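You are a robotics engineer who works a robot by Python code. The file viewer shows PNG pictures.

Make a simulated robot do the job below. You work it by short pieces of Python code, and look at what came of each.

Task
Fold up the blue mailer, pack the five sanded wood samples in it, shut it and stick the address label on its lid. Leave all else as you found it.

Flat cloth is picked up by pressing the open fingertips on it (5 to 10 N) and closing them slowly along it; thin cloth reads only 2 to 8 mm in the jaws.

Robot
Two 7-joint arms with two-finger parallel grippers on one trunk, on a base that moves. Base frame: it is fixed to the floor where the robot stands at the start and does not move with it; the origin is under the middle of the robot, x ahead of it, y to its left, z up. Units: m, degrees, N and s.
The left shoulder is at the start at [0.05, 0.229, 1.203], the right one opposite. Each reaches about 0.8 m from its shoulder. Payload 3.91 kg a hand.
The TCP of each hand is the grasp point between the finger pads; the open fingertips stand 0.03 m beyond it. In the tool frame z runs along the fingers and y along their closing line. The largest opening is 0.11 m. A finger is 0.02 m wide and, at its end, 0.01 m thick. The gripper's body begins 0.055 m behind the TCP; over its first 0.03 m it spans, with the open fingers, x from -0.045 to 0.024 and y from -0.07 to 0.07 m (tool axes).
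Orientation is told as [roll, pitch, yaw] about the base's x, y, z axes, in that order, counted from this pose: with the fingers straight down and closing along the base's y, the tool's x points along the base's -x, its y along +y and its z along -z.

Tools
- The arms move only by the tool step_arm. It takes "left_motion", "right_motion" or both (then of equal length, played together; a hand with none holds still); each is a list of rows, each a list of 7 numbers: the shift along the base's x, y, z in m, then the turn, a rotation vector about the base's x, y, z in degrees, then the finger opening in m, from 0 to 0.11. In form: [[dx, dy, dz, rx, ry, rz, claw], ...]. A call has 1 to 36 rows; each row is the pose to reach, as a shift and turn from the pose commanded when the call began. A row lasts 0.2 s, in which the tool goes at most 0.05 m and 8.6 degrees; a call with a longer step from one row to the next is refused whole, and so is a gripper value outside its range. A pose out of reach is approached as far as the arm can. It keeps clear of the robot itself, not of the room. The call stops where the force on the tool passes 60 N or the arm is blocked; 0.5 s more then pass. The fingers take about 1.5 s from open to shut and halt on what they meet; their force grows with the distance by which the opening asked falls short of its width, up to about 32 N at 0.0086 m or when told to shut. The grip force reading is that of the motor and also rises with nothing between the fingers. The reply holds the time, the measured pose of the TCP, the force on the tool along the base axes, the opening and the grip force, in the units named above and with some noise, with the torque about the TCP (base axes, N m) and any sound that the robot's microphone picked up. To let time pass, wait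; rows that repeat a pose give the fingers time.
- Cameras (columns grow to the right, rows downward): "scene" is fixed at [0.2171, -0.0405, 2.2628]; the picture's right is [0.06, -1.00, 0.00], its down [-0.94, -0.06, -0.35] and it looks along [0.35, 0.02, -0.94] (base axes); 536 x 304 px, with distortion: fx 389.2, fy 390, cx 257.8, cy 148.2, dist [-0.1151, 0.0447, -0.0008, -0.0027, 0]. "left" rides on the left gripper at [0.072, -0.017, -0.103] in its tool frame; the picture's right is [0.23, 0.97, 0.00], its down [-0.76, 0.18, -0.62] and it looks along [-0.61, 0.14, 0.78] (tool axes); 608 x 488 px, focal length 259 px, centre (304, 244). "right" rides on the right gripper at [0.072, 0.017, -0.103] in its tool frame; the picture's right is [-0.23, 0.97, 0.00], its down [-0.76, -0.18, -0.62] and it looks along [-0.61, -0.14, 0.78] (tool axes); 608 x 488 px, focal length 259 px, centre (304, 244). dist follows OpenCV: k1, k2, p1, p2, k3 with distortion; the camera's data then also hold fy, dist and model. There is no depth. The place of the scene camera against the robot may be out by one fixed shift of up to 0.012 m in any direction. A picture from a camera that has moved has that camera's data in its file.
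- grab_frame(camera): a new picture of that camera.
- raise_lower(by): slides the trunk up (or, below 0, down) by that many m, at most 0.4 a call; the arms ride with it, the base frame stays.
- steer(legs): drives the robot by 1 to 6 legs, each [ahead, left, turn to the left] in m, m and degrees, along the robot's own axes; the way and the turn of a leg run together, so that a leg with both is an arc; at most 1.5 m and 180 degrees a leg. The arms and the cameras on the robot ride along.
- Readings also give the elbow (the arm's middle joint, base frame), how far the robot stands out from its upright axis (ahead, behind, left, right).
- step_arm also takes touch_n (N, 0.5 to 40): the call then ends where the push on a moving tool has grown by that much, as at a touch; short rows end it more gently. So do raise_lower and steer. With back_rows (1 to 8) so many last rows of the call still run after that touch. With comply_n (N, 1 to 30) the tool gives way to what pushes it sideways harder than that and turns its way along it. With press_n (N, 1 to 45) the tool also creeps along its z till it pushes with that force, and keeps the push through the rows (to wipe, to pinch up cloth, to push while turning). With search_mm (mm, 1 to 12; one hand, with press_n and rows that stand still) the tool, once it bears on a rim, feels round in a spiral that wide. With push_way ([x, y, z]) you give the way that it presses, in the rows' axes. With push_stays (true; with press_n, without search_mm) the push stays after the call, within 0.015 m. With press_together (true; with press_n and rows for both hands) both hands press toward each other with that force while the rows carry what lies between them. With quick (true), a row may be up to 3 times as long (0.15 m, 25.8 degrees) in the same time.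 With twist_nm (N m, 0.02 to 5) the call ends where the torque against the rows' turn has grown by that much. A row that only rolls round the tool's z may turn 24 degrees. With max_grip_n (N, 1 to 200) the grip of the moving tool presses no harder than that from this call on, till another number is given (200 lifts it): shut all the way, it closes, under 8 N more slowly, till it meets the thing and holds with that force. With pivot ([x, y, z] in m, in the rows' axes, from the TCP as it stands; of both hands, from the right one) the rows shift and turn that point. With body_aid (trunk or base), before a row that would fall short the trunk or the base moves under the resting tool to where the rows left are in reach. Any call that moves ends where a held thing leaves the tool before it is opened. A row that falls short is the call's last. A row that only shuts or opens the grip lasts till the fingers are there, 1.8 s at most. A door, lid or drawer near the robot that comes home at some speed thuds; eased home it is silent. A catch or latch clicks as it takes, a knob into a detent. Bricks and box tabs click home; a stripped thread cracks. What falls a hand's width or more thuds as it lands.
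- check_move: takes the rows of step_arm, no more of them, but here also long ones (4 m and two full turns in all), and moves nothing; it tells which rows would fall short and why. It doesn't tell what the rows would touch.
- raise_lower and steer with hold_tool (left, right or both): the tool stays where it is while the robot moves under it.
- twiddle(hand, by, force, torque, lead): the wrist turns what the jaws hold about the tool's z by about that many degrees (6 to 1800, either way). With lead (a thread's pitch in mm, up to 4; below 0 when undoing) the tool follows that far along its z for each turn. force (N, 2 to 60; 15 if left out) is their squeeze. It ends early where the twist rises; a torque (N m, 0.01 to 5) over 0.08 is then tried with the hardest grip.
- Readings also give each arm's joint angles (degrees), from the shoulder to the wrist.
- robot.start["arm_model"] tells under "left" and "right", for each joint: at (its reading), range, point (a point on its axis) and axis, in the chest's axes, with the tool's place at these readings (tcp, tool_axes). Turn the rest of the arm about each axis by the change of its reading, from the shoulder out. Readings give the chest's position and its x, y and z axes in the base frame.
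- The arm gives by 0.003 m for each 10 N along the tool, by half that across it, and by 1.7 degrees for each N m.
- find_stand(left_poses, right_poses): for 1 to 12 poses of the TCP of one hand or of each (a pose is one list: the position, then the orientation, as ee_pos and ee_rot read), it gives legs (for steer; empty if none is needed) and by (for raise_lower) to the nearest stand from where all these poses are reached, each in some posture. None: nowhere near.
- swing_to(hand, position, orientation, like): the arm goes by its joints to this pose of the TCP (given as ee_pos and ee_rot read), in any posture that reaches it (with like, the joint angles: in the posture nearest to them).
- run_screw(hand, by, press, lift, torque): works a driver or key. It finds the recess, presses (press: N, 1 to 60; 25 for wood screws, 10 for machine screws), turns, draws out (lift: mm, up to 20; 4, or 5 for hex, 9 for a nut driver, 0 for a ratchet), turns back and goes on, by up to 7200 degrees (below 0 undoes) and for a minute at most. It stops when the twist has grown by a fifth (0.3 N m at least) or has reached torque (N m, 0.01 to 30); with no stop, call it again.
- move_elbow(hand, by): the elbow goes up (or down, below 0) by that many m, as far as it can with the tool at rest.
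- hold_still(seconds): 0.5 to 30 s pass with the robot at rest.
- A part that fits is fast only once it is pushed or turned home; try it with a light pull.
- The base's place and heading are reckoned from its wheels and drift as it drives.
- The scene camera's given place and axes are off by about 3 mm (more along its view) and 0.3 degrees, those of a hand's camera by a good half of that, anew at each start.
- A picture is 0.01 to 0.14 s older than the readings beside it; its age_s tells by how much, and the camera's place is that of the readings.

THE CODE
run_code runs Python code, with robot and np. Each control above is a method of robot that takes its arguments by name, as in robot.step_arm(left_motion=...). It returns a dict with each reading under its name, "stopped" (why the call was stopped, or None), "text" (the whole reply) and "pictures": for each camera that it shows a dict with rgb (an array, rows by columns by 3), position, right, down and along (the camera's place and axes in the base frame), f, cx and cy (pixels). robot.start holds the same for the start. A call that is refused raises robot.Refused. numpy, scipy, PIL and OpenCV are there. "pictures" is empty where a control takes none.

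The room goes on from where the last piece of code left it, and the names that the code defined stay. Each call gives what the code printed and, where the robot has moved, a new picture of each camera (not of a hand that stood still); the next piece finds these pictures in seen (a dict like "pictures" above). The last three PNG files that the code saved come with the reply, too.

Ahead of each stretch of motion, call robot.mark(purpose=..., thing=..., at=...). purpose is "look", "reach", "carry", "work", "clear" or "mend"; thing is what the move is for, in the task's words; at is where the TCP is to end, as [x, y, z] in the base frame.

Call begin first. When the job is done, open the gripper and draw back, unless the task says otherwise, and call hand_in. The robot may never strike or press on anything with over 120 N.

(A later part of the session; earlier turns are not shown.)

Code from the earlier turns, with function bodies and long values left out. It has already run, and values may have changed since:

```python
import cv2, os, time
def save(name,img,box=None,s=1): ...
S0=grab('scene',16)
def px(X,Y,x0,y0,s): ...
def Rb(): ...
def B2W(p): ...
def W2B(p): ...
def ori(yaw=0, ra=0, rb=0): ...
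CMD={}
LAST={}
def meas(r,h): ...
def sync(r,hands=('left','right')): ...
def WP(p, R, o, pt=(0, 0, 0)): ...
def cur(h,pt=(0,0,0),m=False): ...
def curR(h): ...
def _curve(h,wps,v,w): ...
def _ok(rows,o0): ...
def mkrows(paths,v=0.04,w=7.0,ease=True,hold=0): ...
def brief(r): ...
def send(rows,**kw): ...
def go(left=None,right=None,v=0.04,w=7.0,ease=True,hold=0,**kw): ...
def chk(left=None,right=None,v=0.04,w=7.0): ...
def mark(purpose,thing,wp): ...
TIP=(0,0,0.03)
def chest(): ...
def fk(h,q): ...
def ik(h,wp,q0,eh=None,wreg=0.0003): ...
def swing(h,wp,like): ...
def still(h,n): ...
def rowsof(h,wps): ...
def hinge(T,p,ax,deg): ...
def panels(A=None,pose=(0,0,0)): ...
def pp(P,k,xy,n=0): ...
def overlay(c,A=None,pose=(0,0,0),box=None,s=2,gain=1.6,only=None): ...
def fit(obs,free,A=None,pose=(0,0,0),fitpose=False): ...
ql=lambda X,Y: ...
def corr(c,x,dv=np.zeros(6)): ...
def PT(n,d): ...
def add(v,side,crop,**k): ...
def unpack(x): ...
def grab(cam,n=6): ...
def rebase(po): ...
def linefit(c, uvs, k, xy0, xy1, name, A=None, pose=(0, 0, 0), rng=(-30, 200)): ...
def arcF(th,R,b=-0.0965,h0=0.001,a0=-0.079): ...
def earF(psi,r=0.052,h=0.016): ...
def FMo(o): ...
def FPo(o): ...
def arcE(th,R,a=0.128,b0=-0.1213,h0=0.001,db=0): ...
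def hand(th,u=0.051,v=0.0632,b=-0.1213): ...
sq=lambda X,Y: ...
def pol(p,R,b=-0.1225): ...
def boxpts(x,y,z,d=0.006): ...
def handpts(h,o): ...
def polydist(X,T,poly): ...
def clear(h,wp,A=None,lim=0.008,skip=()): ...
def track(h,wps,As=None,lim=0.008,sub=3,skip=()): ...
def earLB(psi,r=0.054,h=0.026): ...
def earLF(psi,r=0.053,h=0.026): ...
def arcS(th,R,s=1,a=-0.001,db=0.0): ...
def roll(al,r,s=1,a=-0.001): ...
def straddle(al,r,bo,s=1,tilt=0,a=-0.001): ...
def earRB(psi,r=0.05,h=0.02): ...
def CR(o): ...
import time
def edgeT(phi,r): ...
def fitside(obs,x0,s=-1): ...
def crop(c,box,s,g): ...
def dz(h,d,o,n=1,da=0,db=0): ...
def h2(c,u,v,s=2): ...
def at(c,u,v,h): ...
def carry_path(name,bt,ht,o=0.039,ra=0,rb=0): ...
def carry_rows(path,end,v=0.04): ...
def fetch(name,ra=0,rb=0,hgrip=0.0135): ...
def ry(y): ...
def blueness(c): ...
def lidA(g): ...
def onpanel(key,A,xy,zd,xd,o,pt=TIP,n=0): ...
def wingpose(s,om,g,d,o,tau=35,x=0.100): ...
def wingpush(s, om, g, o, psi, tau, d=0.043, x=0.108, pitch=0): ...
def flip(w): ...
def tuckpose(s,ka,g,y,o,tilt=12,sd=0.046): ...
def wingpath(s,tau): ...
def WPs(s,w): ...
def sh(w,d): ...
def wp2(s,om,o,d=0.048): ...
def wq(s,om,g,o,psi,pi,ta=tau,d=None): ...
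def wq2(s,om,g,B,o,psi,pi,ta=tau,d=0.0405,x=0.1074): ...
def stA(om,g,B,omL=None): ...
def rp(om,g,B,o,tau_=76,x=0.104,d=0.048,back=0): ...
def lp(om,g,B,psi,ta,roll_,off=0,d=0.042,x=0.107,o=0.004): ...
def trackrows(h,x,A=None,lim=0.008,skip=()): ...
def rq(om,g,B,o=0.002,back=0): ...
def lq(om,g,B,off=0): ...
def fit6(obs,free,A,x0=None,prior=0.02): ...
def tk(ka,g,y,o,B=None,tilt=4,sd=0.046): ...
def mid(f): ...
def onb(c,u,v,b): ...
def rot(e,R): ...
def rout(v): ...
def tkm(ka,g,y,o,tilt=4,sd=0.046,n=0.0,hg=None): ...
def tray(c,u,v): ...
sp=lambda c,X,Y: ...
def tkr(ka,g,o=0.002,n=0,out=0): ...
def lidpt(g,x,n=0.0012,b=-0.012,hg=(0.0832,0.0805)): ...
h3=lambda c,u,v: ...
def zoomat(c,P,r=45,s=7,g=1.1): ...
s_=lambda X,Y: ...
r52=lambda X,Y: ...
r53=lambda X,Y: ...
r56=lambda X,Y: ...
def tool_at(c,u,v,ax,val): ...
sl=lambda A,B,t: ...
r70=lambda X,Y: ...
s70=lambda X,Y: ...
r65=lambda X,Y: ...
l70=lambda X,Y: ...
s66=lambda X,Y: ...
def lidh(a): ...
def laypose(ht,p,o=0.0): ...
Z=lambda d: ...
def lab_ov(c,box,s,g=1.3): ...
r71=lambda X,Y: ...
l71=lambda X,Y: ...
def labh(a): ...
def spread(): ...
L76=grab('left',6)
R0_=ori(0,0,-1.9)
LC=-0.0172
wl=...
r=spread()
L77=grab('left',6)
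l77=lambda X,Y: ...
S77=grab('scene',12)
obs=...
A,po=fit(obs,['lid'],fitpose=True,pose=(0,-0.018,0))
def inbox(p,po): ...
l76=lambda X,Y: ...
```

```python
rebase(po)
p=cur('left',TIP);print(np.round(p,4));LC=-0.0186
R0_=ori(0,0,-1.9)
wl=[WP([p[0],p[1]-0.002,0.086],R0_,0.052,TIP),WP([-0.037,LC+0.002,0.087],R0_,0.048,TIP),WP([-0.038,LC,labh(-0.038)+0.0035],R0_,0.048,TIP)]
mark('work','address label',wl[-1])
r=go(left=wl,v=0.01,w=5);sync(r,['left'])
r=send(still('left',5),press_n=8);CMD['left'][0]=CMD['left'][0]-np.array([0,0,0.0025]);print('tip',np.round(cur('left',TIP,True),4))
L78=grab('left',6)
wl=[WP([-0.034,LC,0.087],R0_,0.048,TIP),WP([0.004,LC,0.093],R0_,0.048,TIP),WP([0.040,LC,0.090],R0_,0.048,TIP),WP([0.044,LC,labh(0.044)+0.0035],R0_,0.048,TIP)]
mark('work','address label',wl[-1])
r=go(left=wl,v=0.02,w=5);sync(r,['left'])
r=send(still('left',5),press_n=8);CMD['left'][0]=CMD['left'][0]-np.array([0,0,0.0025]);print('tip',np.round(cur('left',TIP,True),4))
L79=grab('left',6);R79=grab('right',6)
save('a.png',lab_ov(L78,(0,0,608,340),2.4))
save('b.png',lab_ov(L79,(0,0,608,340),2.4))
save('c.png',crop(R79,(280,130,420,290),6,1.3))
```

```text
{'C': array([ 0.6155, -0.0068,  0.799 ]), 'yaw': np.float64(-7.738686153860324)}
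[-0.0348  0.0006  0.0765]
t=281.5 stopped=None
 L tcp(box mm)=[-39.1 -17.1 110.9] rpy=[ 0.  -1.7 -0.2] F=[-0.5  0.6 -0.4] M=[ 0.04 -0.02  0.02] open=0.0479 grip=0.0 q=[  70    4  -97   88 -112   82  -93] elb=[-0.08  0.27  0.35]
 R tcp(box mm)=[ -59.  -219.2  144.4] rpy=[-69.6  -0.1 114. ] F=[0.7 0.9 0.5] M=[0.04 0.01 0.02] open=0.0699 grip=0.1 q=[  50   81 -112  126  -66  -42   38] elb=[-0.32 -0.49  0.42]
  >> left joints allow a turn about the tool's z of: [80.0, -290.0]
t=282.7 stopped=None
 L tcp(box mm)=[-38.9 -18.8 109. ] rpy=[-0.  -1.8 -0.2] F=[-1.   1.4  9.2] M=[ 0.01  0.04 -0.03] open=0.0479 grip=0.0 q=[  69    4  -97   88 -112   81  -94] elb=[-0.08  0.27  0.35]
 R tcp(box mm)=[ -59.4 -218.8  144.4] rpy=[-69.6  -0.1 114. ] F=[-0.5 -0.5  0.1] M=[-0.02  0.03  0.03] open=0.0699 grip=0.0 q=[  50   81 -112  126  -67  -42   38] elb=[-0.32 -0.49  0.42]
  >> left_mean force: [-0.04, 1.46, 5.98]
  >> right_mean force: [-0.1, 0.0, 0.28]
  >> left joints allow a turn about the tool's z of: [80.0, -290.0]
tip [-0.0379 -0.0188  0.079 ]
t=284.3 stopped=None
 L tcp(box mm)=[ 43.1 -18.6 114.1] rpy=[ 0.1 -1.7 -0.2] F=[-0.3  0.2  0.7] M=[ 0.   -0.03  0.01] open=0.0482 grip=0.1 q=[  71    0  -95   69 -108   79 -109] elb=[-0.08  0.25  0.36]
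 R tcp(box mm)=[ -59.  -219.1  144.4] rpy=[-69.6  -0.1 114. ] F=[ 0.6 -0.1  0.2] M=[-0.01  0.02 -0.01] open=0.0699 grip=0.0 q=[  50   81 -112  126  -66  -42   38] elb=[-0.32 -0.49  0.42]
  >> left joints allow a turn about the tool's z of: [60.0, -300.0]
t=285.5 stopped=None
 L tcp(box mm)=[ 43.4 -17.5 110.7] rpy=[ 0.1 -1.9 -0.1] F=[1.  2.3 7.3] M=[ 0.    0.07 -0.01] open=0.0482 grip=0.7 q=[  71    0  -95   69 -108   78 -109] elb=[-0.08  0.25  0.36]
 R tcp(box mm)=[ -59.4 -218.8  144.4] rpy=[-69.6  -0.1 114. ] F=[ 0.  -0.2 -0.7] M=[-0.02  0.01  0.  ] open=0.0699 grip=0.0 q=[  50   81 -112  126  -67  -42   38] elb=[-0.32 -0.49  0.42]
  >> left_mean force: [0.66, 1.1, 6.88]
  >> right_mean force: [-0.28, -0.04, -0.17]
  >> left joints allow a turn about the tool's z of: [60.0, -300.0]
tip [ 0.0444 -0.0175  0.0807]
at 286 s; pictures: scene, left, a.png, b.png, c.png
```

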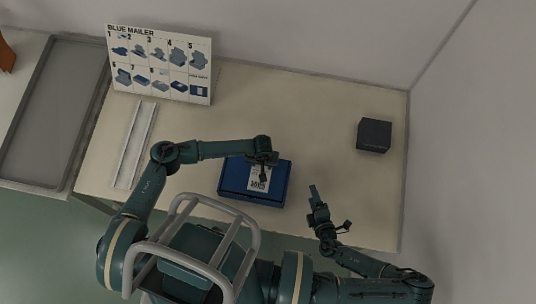

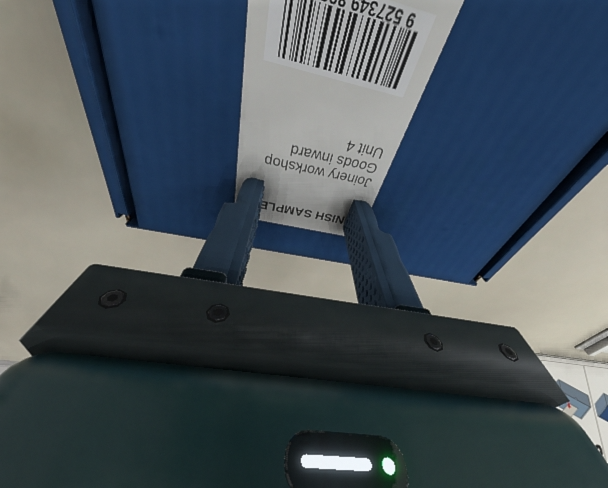

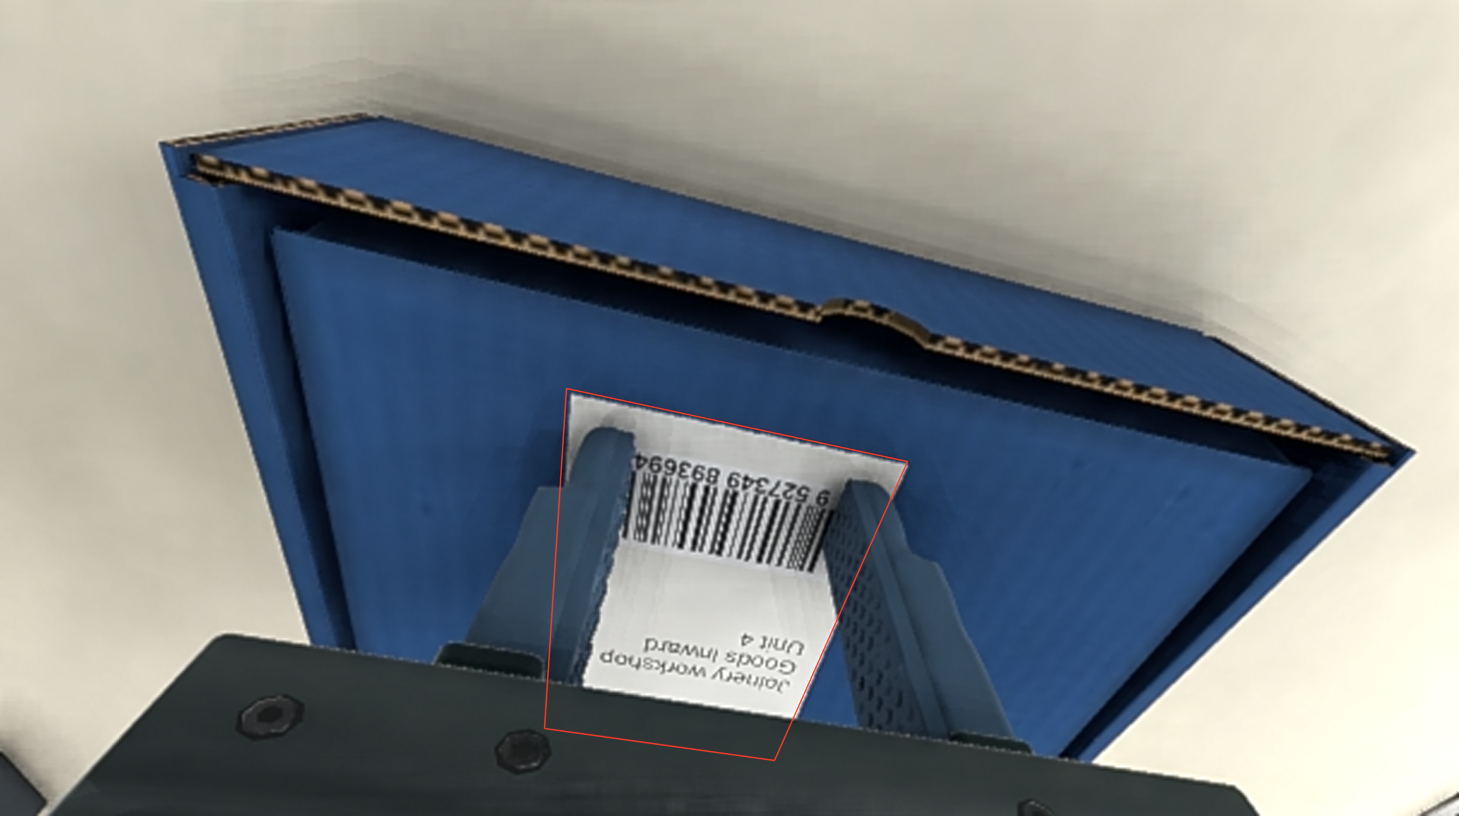

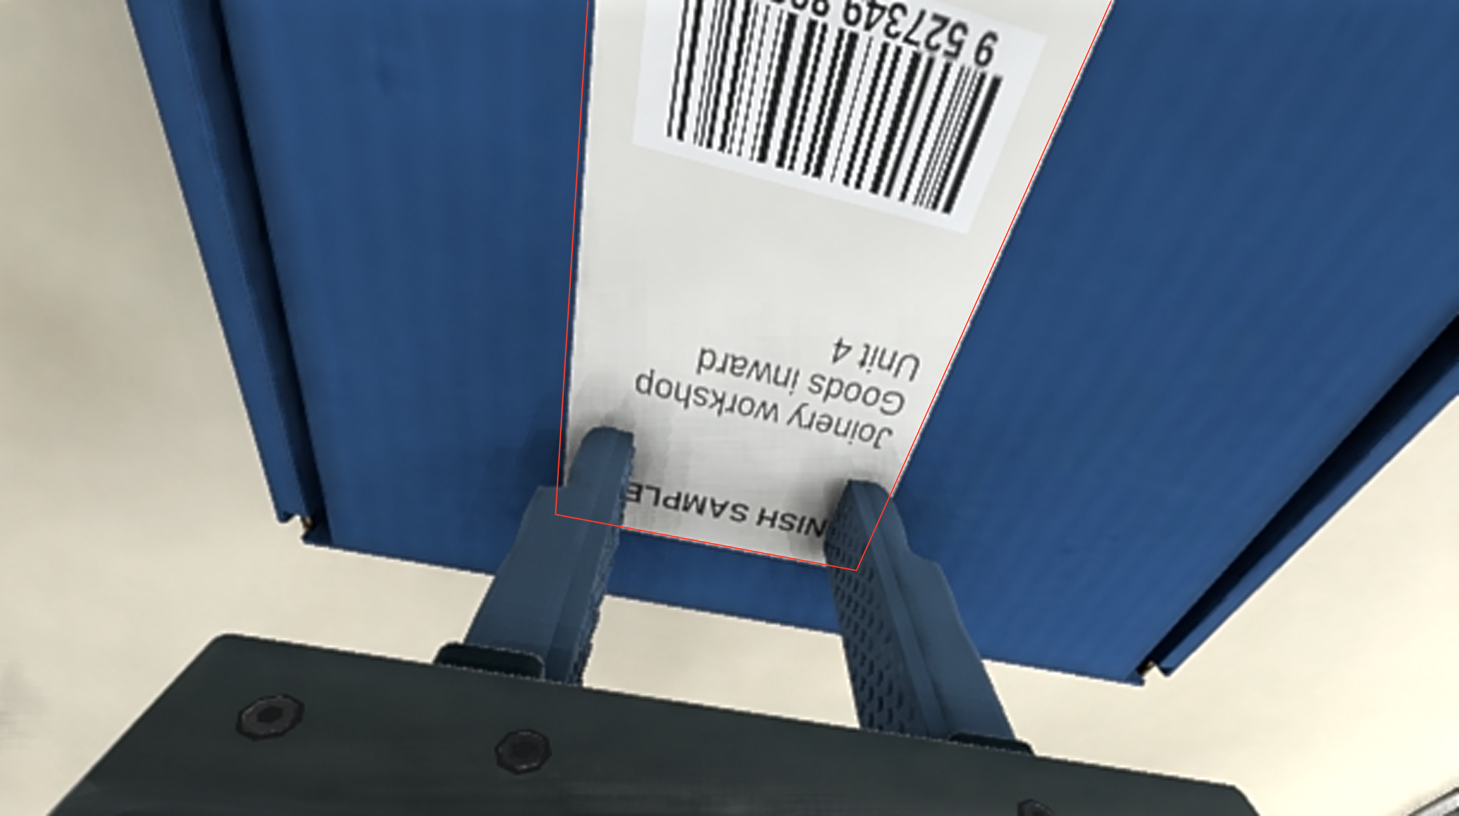

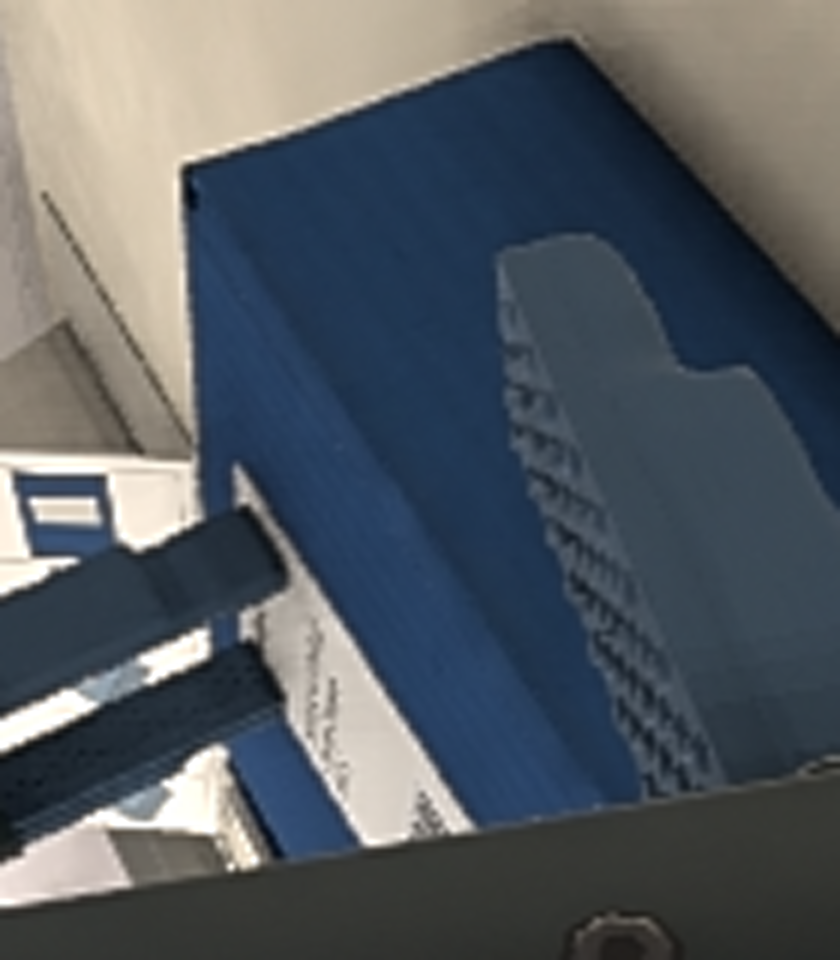

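```python
wl=[WP([0.044,LC+0.002,0.10],R0_,0.05,TIP),WP([0.035,0.06,0.16],ori(4,-4,-2),0.065,TIP),WP([0.02,0.21,0.20],ori(10,-15,-2),0.08,TIP)]
track('left',wl);c=chk(left=wl,v=0.035)
assert 'every row is in reach' in c['text']
mark('clear','address label',wl[-1])
r=go(left=wl,v=0.035,w=6)
time.sleep(2.5)
S80=grab('scene',16);L80=grab('left',6);R80=grab('right',6)
save('a.png',np.hstack([S0['rgb'],S80['rgb']]),None,1.7)
save('b.png',np.hstack([L80['rgb'][:340],R80['rgb'][:340]])*1.2,None,1.5)
save('c.png',crop(S80,(195,130,305,220),9,1.4))
```

```text
0 [  72    1  -93   71 -108   81 -108]  0.3:f+/lid 7,f-/lid 7
1 [  76   19  -88   92 -104   84 -103]  
2 [  74   52  -80  109  -93   77 -115]  
10 rows: every row is in reach
t=287.9 stopped=None
 L tcp(box mm)=[ 18.1 218.2 228.4] rpy=[-14.9   0.4   9.4] F=[ 0.4 -0.2  0.5] M=[-0.02 -0.   -0.02] open=0.0801 grip=0.0 q=[  75   52  -81  109  -93   77 -115] elb=[-0.17  0.51  0.41]
 R tcp(box mm)=[ -59.1 -218.9  144.5] rpy=[-69.6  -0.1 114. ] F=[-0.3 -0.8  0. ] M=[ 0.01 -0.01 -0.03] open=0.0699 grip=0.0 q=[  50   81 -112  126  -67  -42   38] elb=[-0.32 -0.49  0.42]
  >> left joints allow a turn about the tool's z of: [50.0, -280.0]
at 288 s; pictures: scene, left, a.png, b.png, c.png
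```

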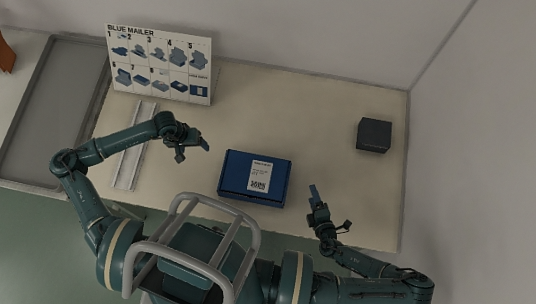

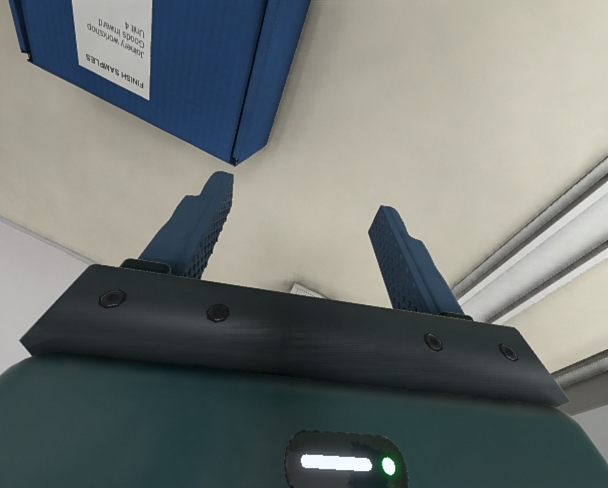

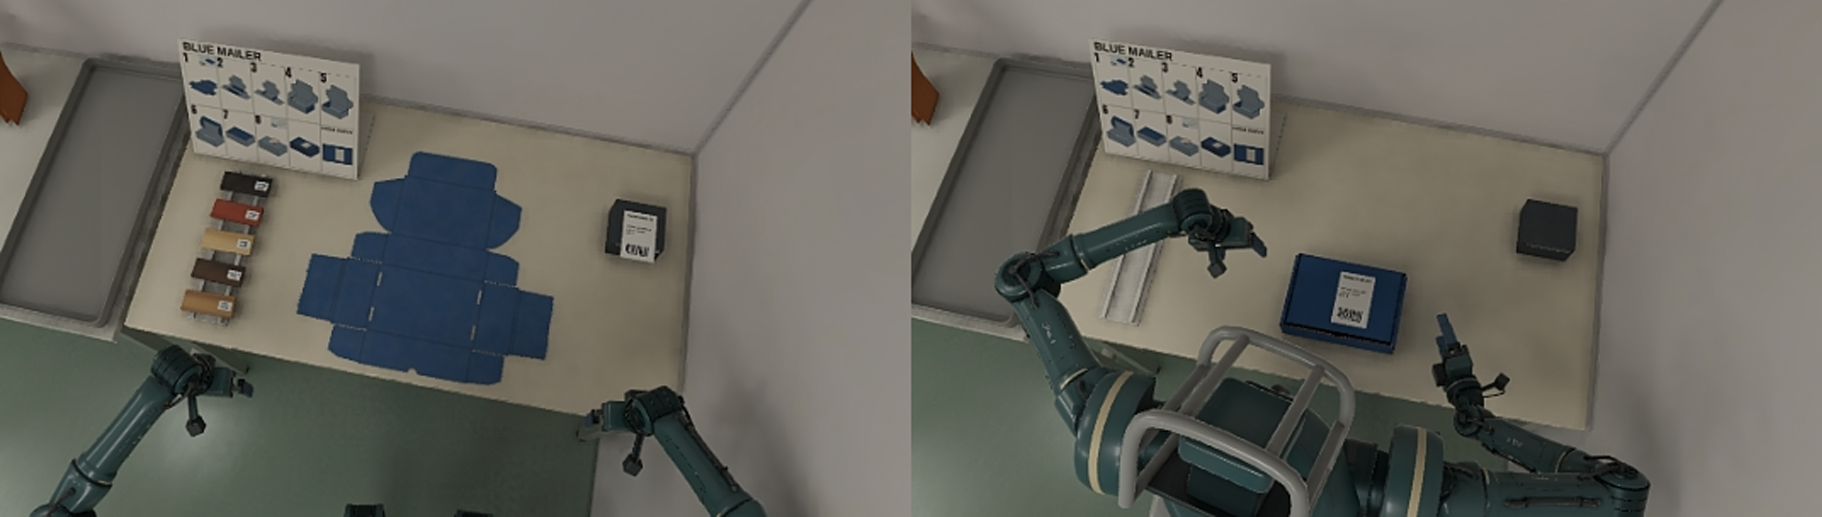

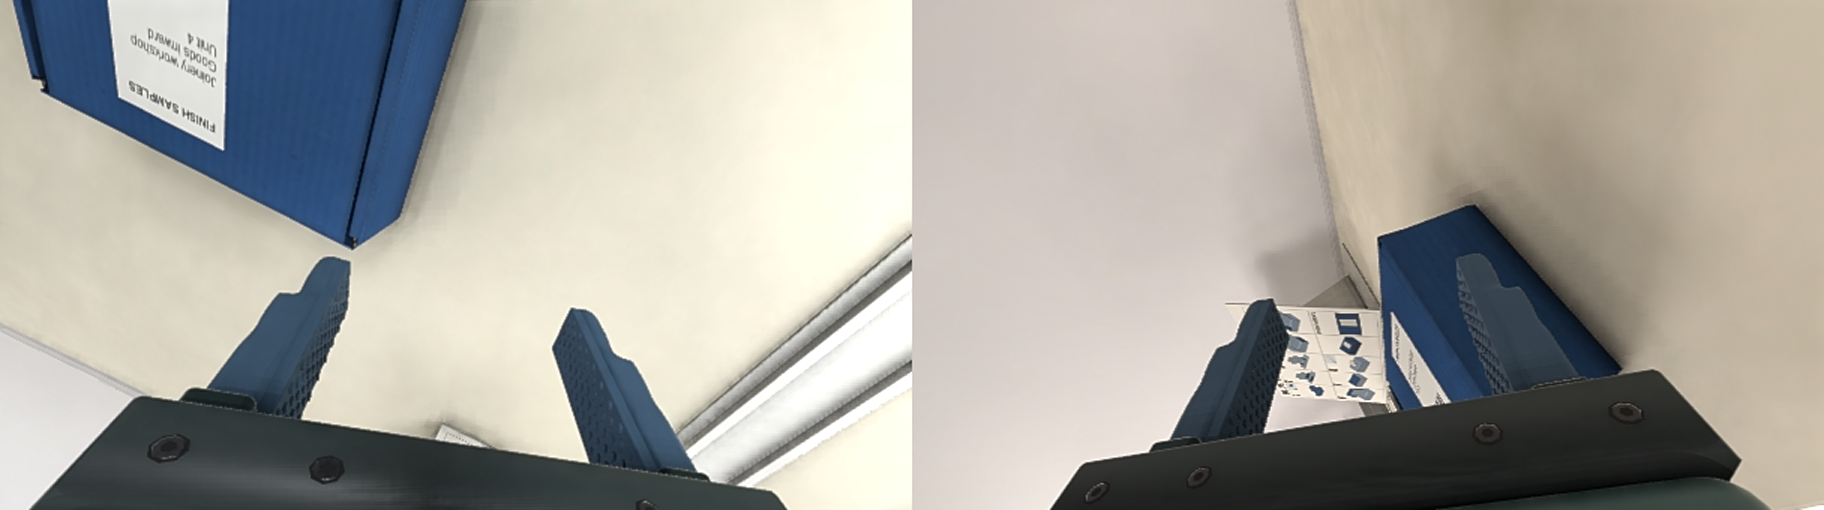

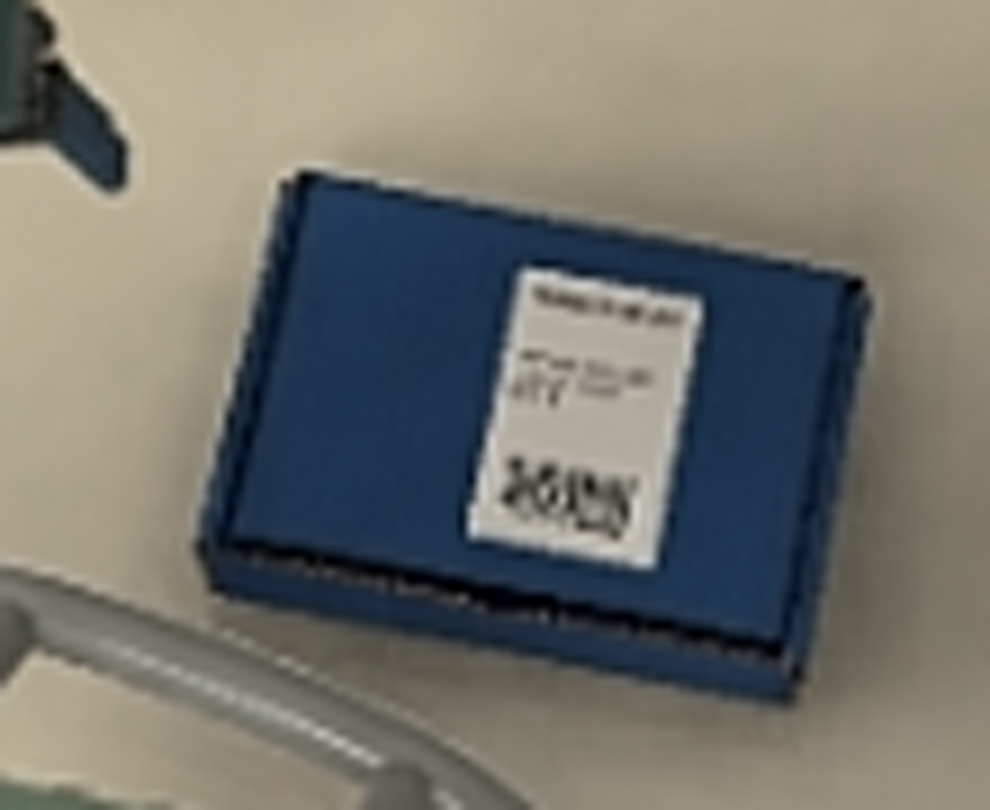

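```python
r=robot.hold_still(seconds=5);LAST['r']=r
S81=grab('scene',16);L81=grab('left',6)
d=np.abs(L81['rgb']-L80['rgb']).mean(2)[:170,:320];print('left view change: mean %.2f, max %.1f'%(d.mean(),cv2.blur(d,(3,3)).max()))
d=np.abs(S81['rgb']-S80['rgb']).mean(2)[140:215,205:300];print('scene change: mean %.2f, max %.1f'%(d.mean(),cv2.blur(d,(3,3)).max()))
g0=S0['rgb'].astype(np.float32).mean(2);g1=S81['rgb'].astype(np.float32).mean(2)
for nm,(x0,y0,x1,y1) in dict(card=(104,20,216,100),dispenser=(350,112,396,124),rack_near=(108,186,138,196),tray=(0,30,100,140)).items():
    m=cv2.matchTemplate(g1[max(y0-5,0):y1+5,max(x0-5,0):x1+5],g0[y0:y1,x0:x1],cv2.TM_CCOEFF_NORMED);_,v,_,l=cv2.minMaxLoc(m)
    print(nm,'shift px',l[0]-min(5,x0),l[1]-min(5,y0),round(v,2))
s81=lambda X,Y:(S81,)+px(X,Y,195,130,9)
for k,XY,h in (('FL',(520,266),0.0812),('FR',(705,296),0.0812),('NR',(656,570),0.0778),('NL',(466,537),0.0778)): print(k,np.round(at(*s81(*XY),h)*1e3))
for h in ('left','right'): print(h,'clear of box:',clear(h,CMD[h],None,0.05) or '>5 cm')
save('a.png',np.hstack([crop(S0,(95,90,175,200),6,1.3),crop(S81,(95,90,175,200),6,1.3)]))
```

```text
left view change: mean 4.05, max 85.3
scene change: mean 0.40, max 9.2
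card shift px 0 0 0.99
dispenser shift px 0 0 0.99
rack_near shift px 0 0 0.84
tray shift px 0 0 0.99
FL [61. 21. 81.]
FR [ 63. -57.  81.]
NR [-54. -58.  78.]
NL [-55.  20.  78.]
left clear of box: >5 cm
right clear of box: >5 cm
at 293 s; pictures: scene, a.png
```

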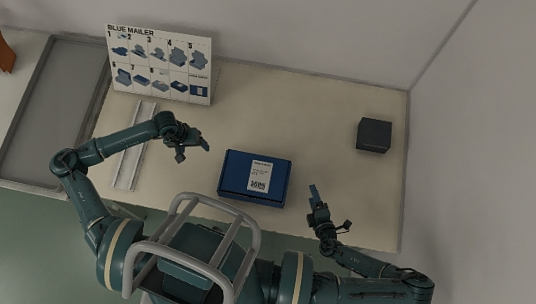

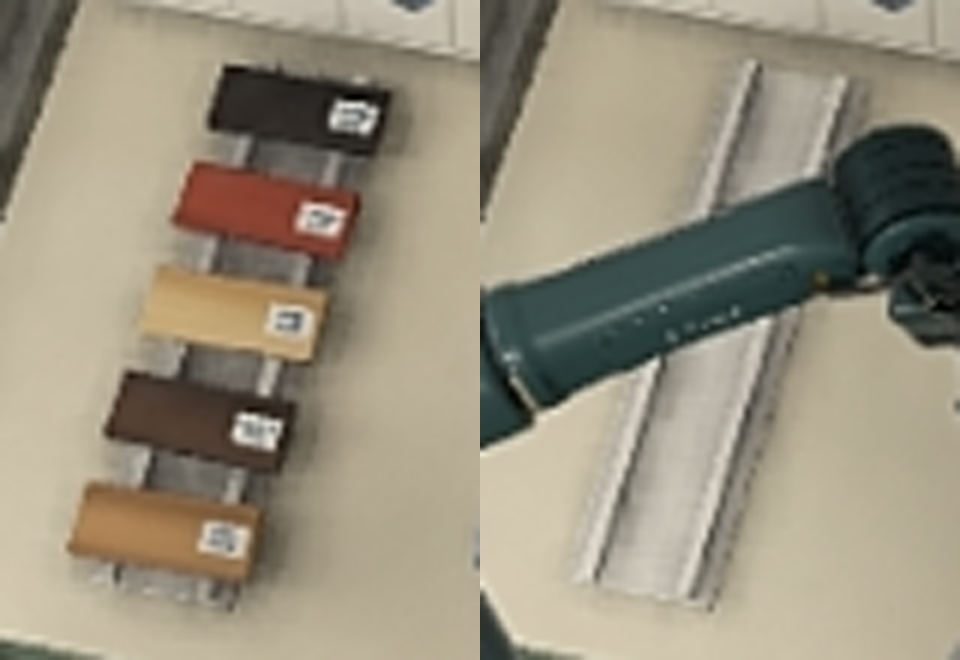

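```python
print('camera shift mm',np.round((np.array(L81['position'])-L80['position'])*1e3,2))
a=L80['rgb'].mean(2).astype(np.float32);b=L81['rgb'].mean(2).astype(np.float32)
for nm,(x0,y0,x1,y1) in dict(label=(70,20,165,110),lid_corner=(215,130,275,170),right_corner=(10,30,50,75),rack=(470,150,600,300)).items():
    s,_=cv2.phaseCorrelate(a[y0:y1,x0:x1].copy(),b[y0:y1,x0:x1].copy(),cv2.createHanningWindow((x1-x0,y1-y0),cv2.CV_32F));print(nm,np.round(s,2))
L82=grab('left',6);d=np.abs(L82['rgb']-L81['rgb']).mean(2)[:170,:320];print('now vs last: mean %.2f max %.1f'%(d.mean(),cv2.blur(d,(3,3)).max()))
save('a.png',np.hstack([crop(L80,(0,0,320,180),2.8,1.2),crop(L81,(0,0,320,180),2.8,1.2)]))
```

```text
camera shift mm [ 1.09 -0.09  0.4 ]
label [-0.87 -0.53]
lid_corner [-0.16 -0.25]
right_corner [-1.65 -0.5 ]
rack [ 2.64 -2.02]
now vs last: mean 3.83 max 6.5
at 293 s; pictures: a.png
```

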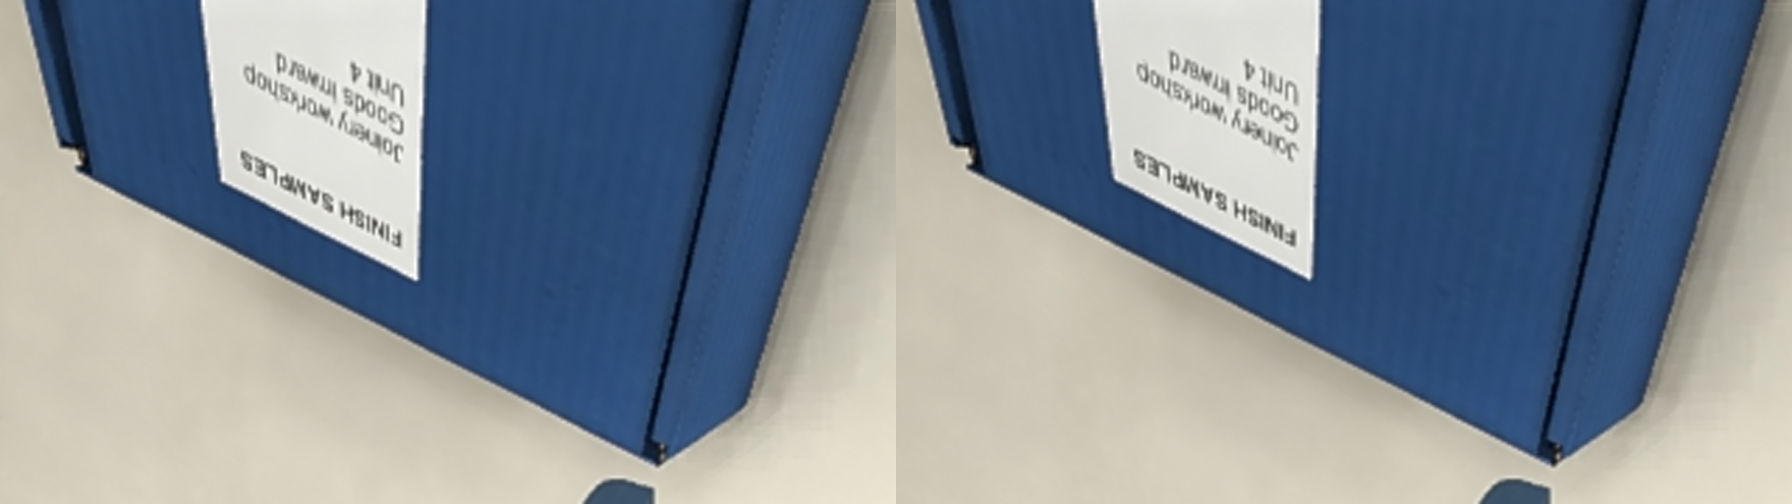

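Request:
hand_in()

```text
Handed in.
```

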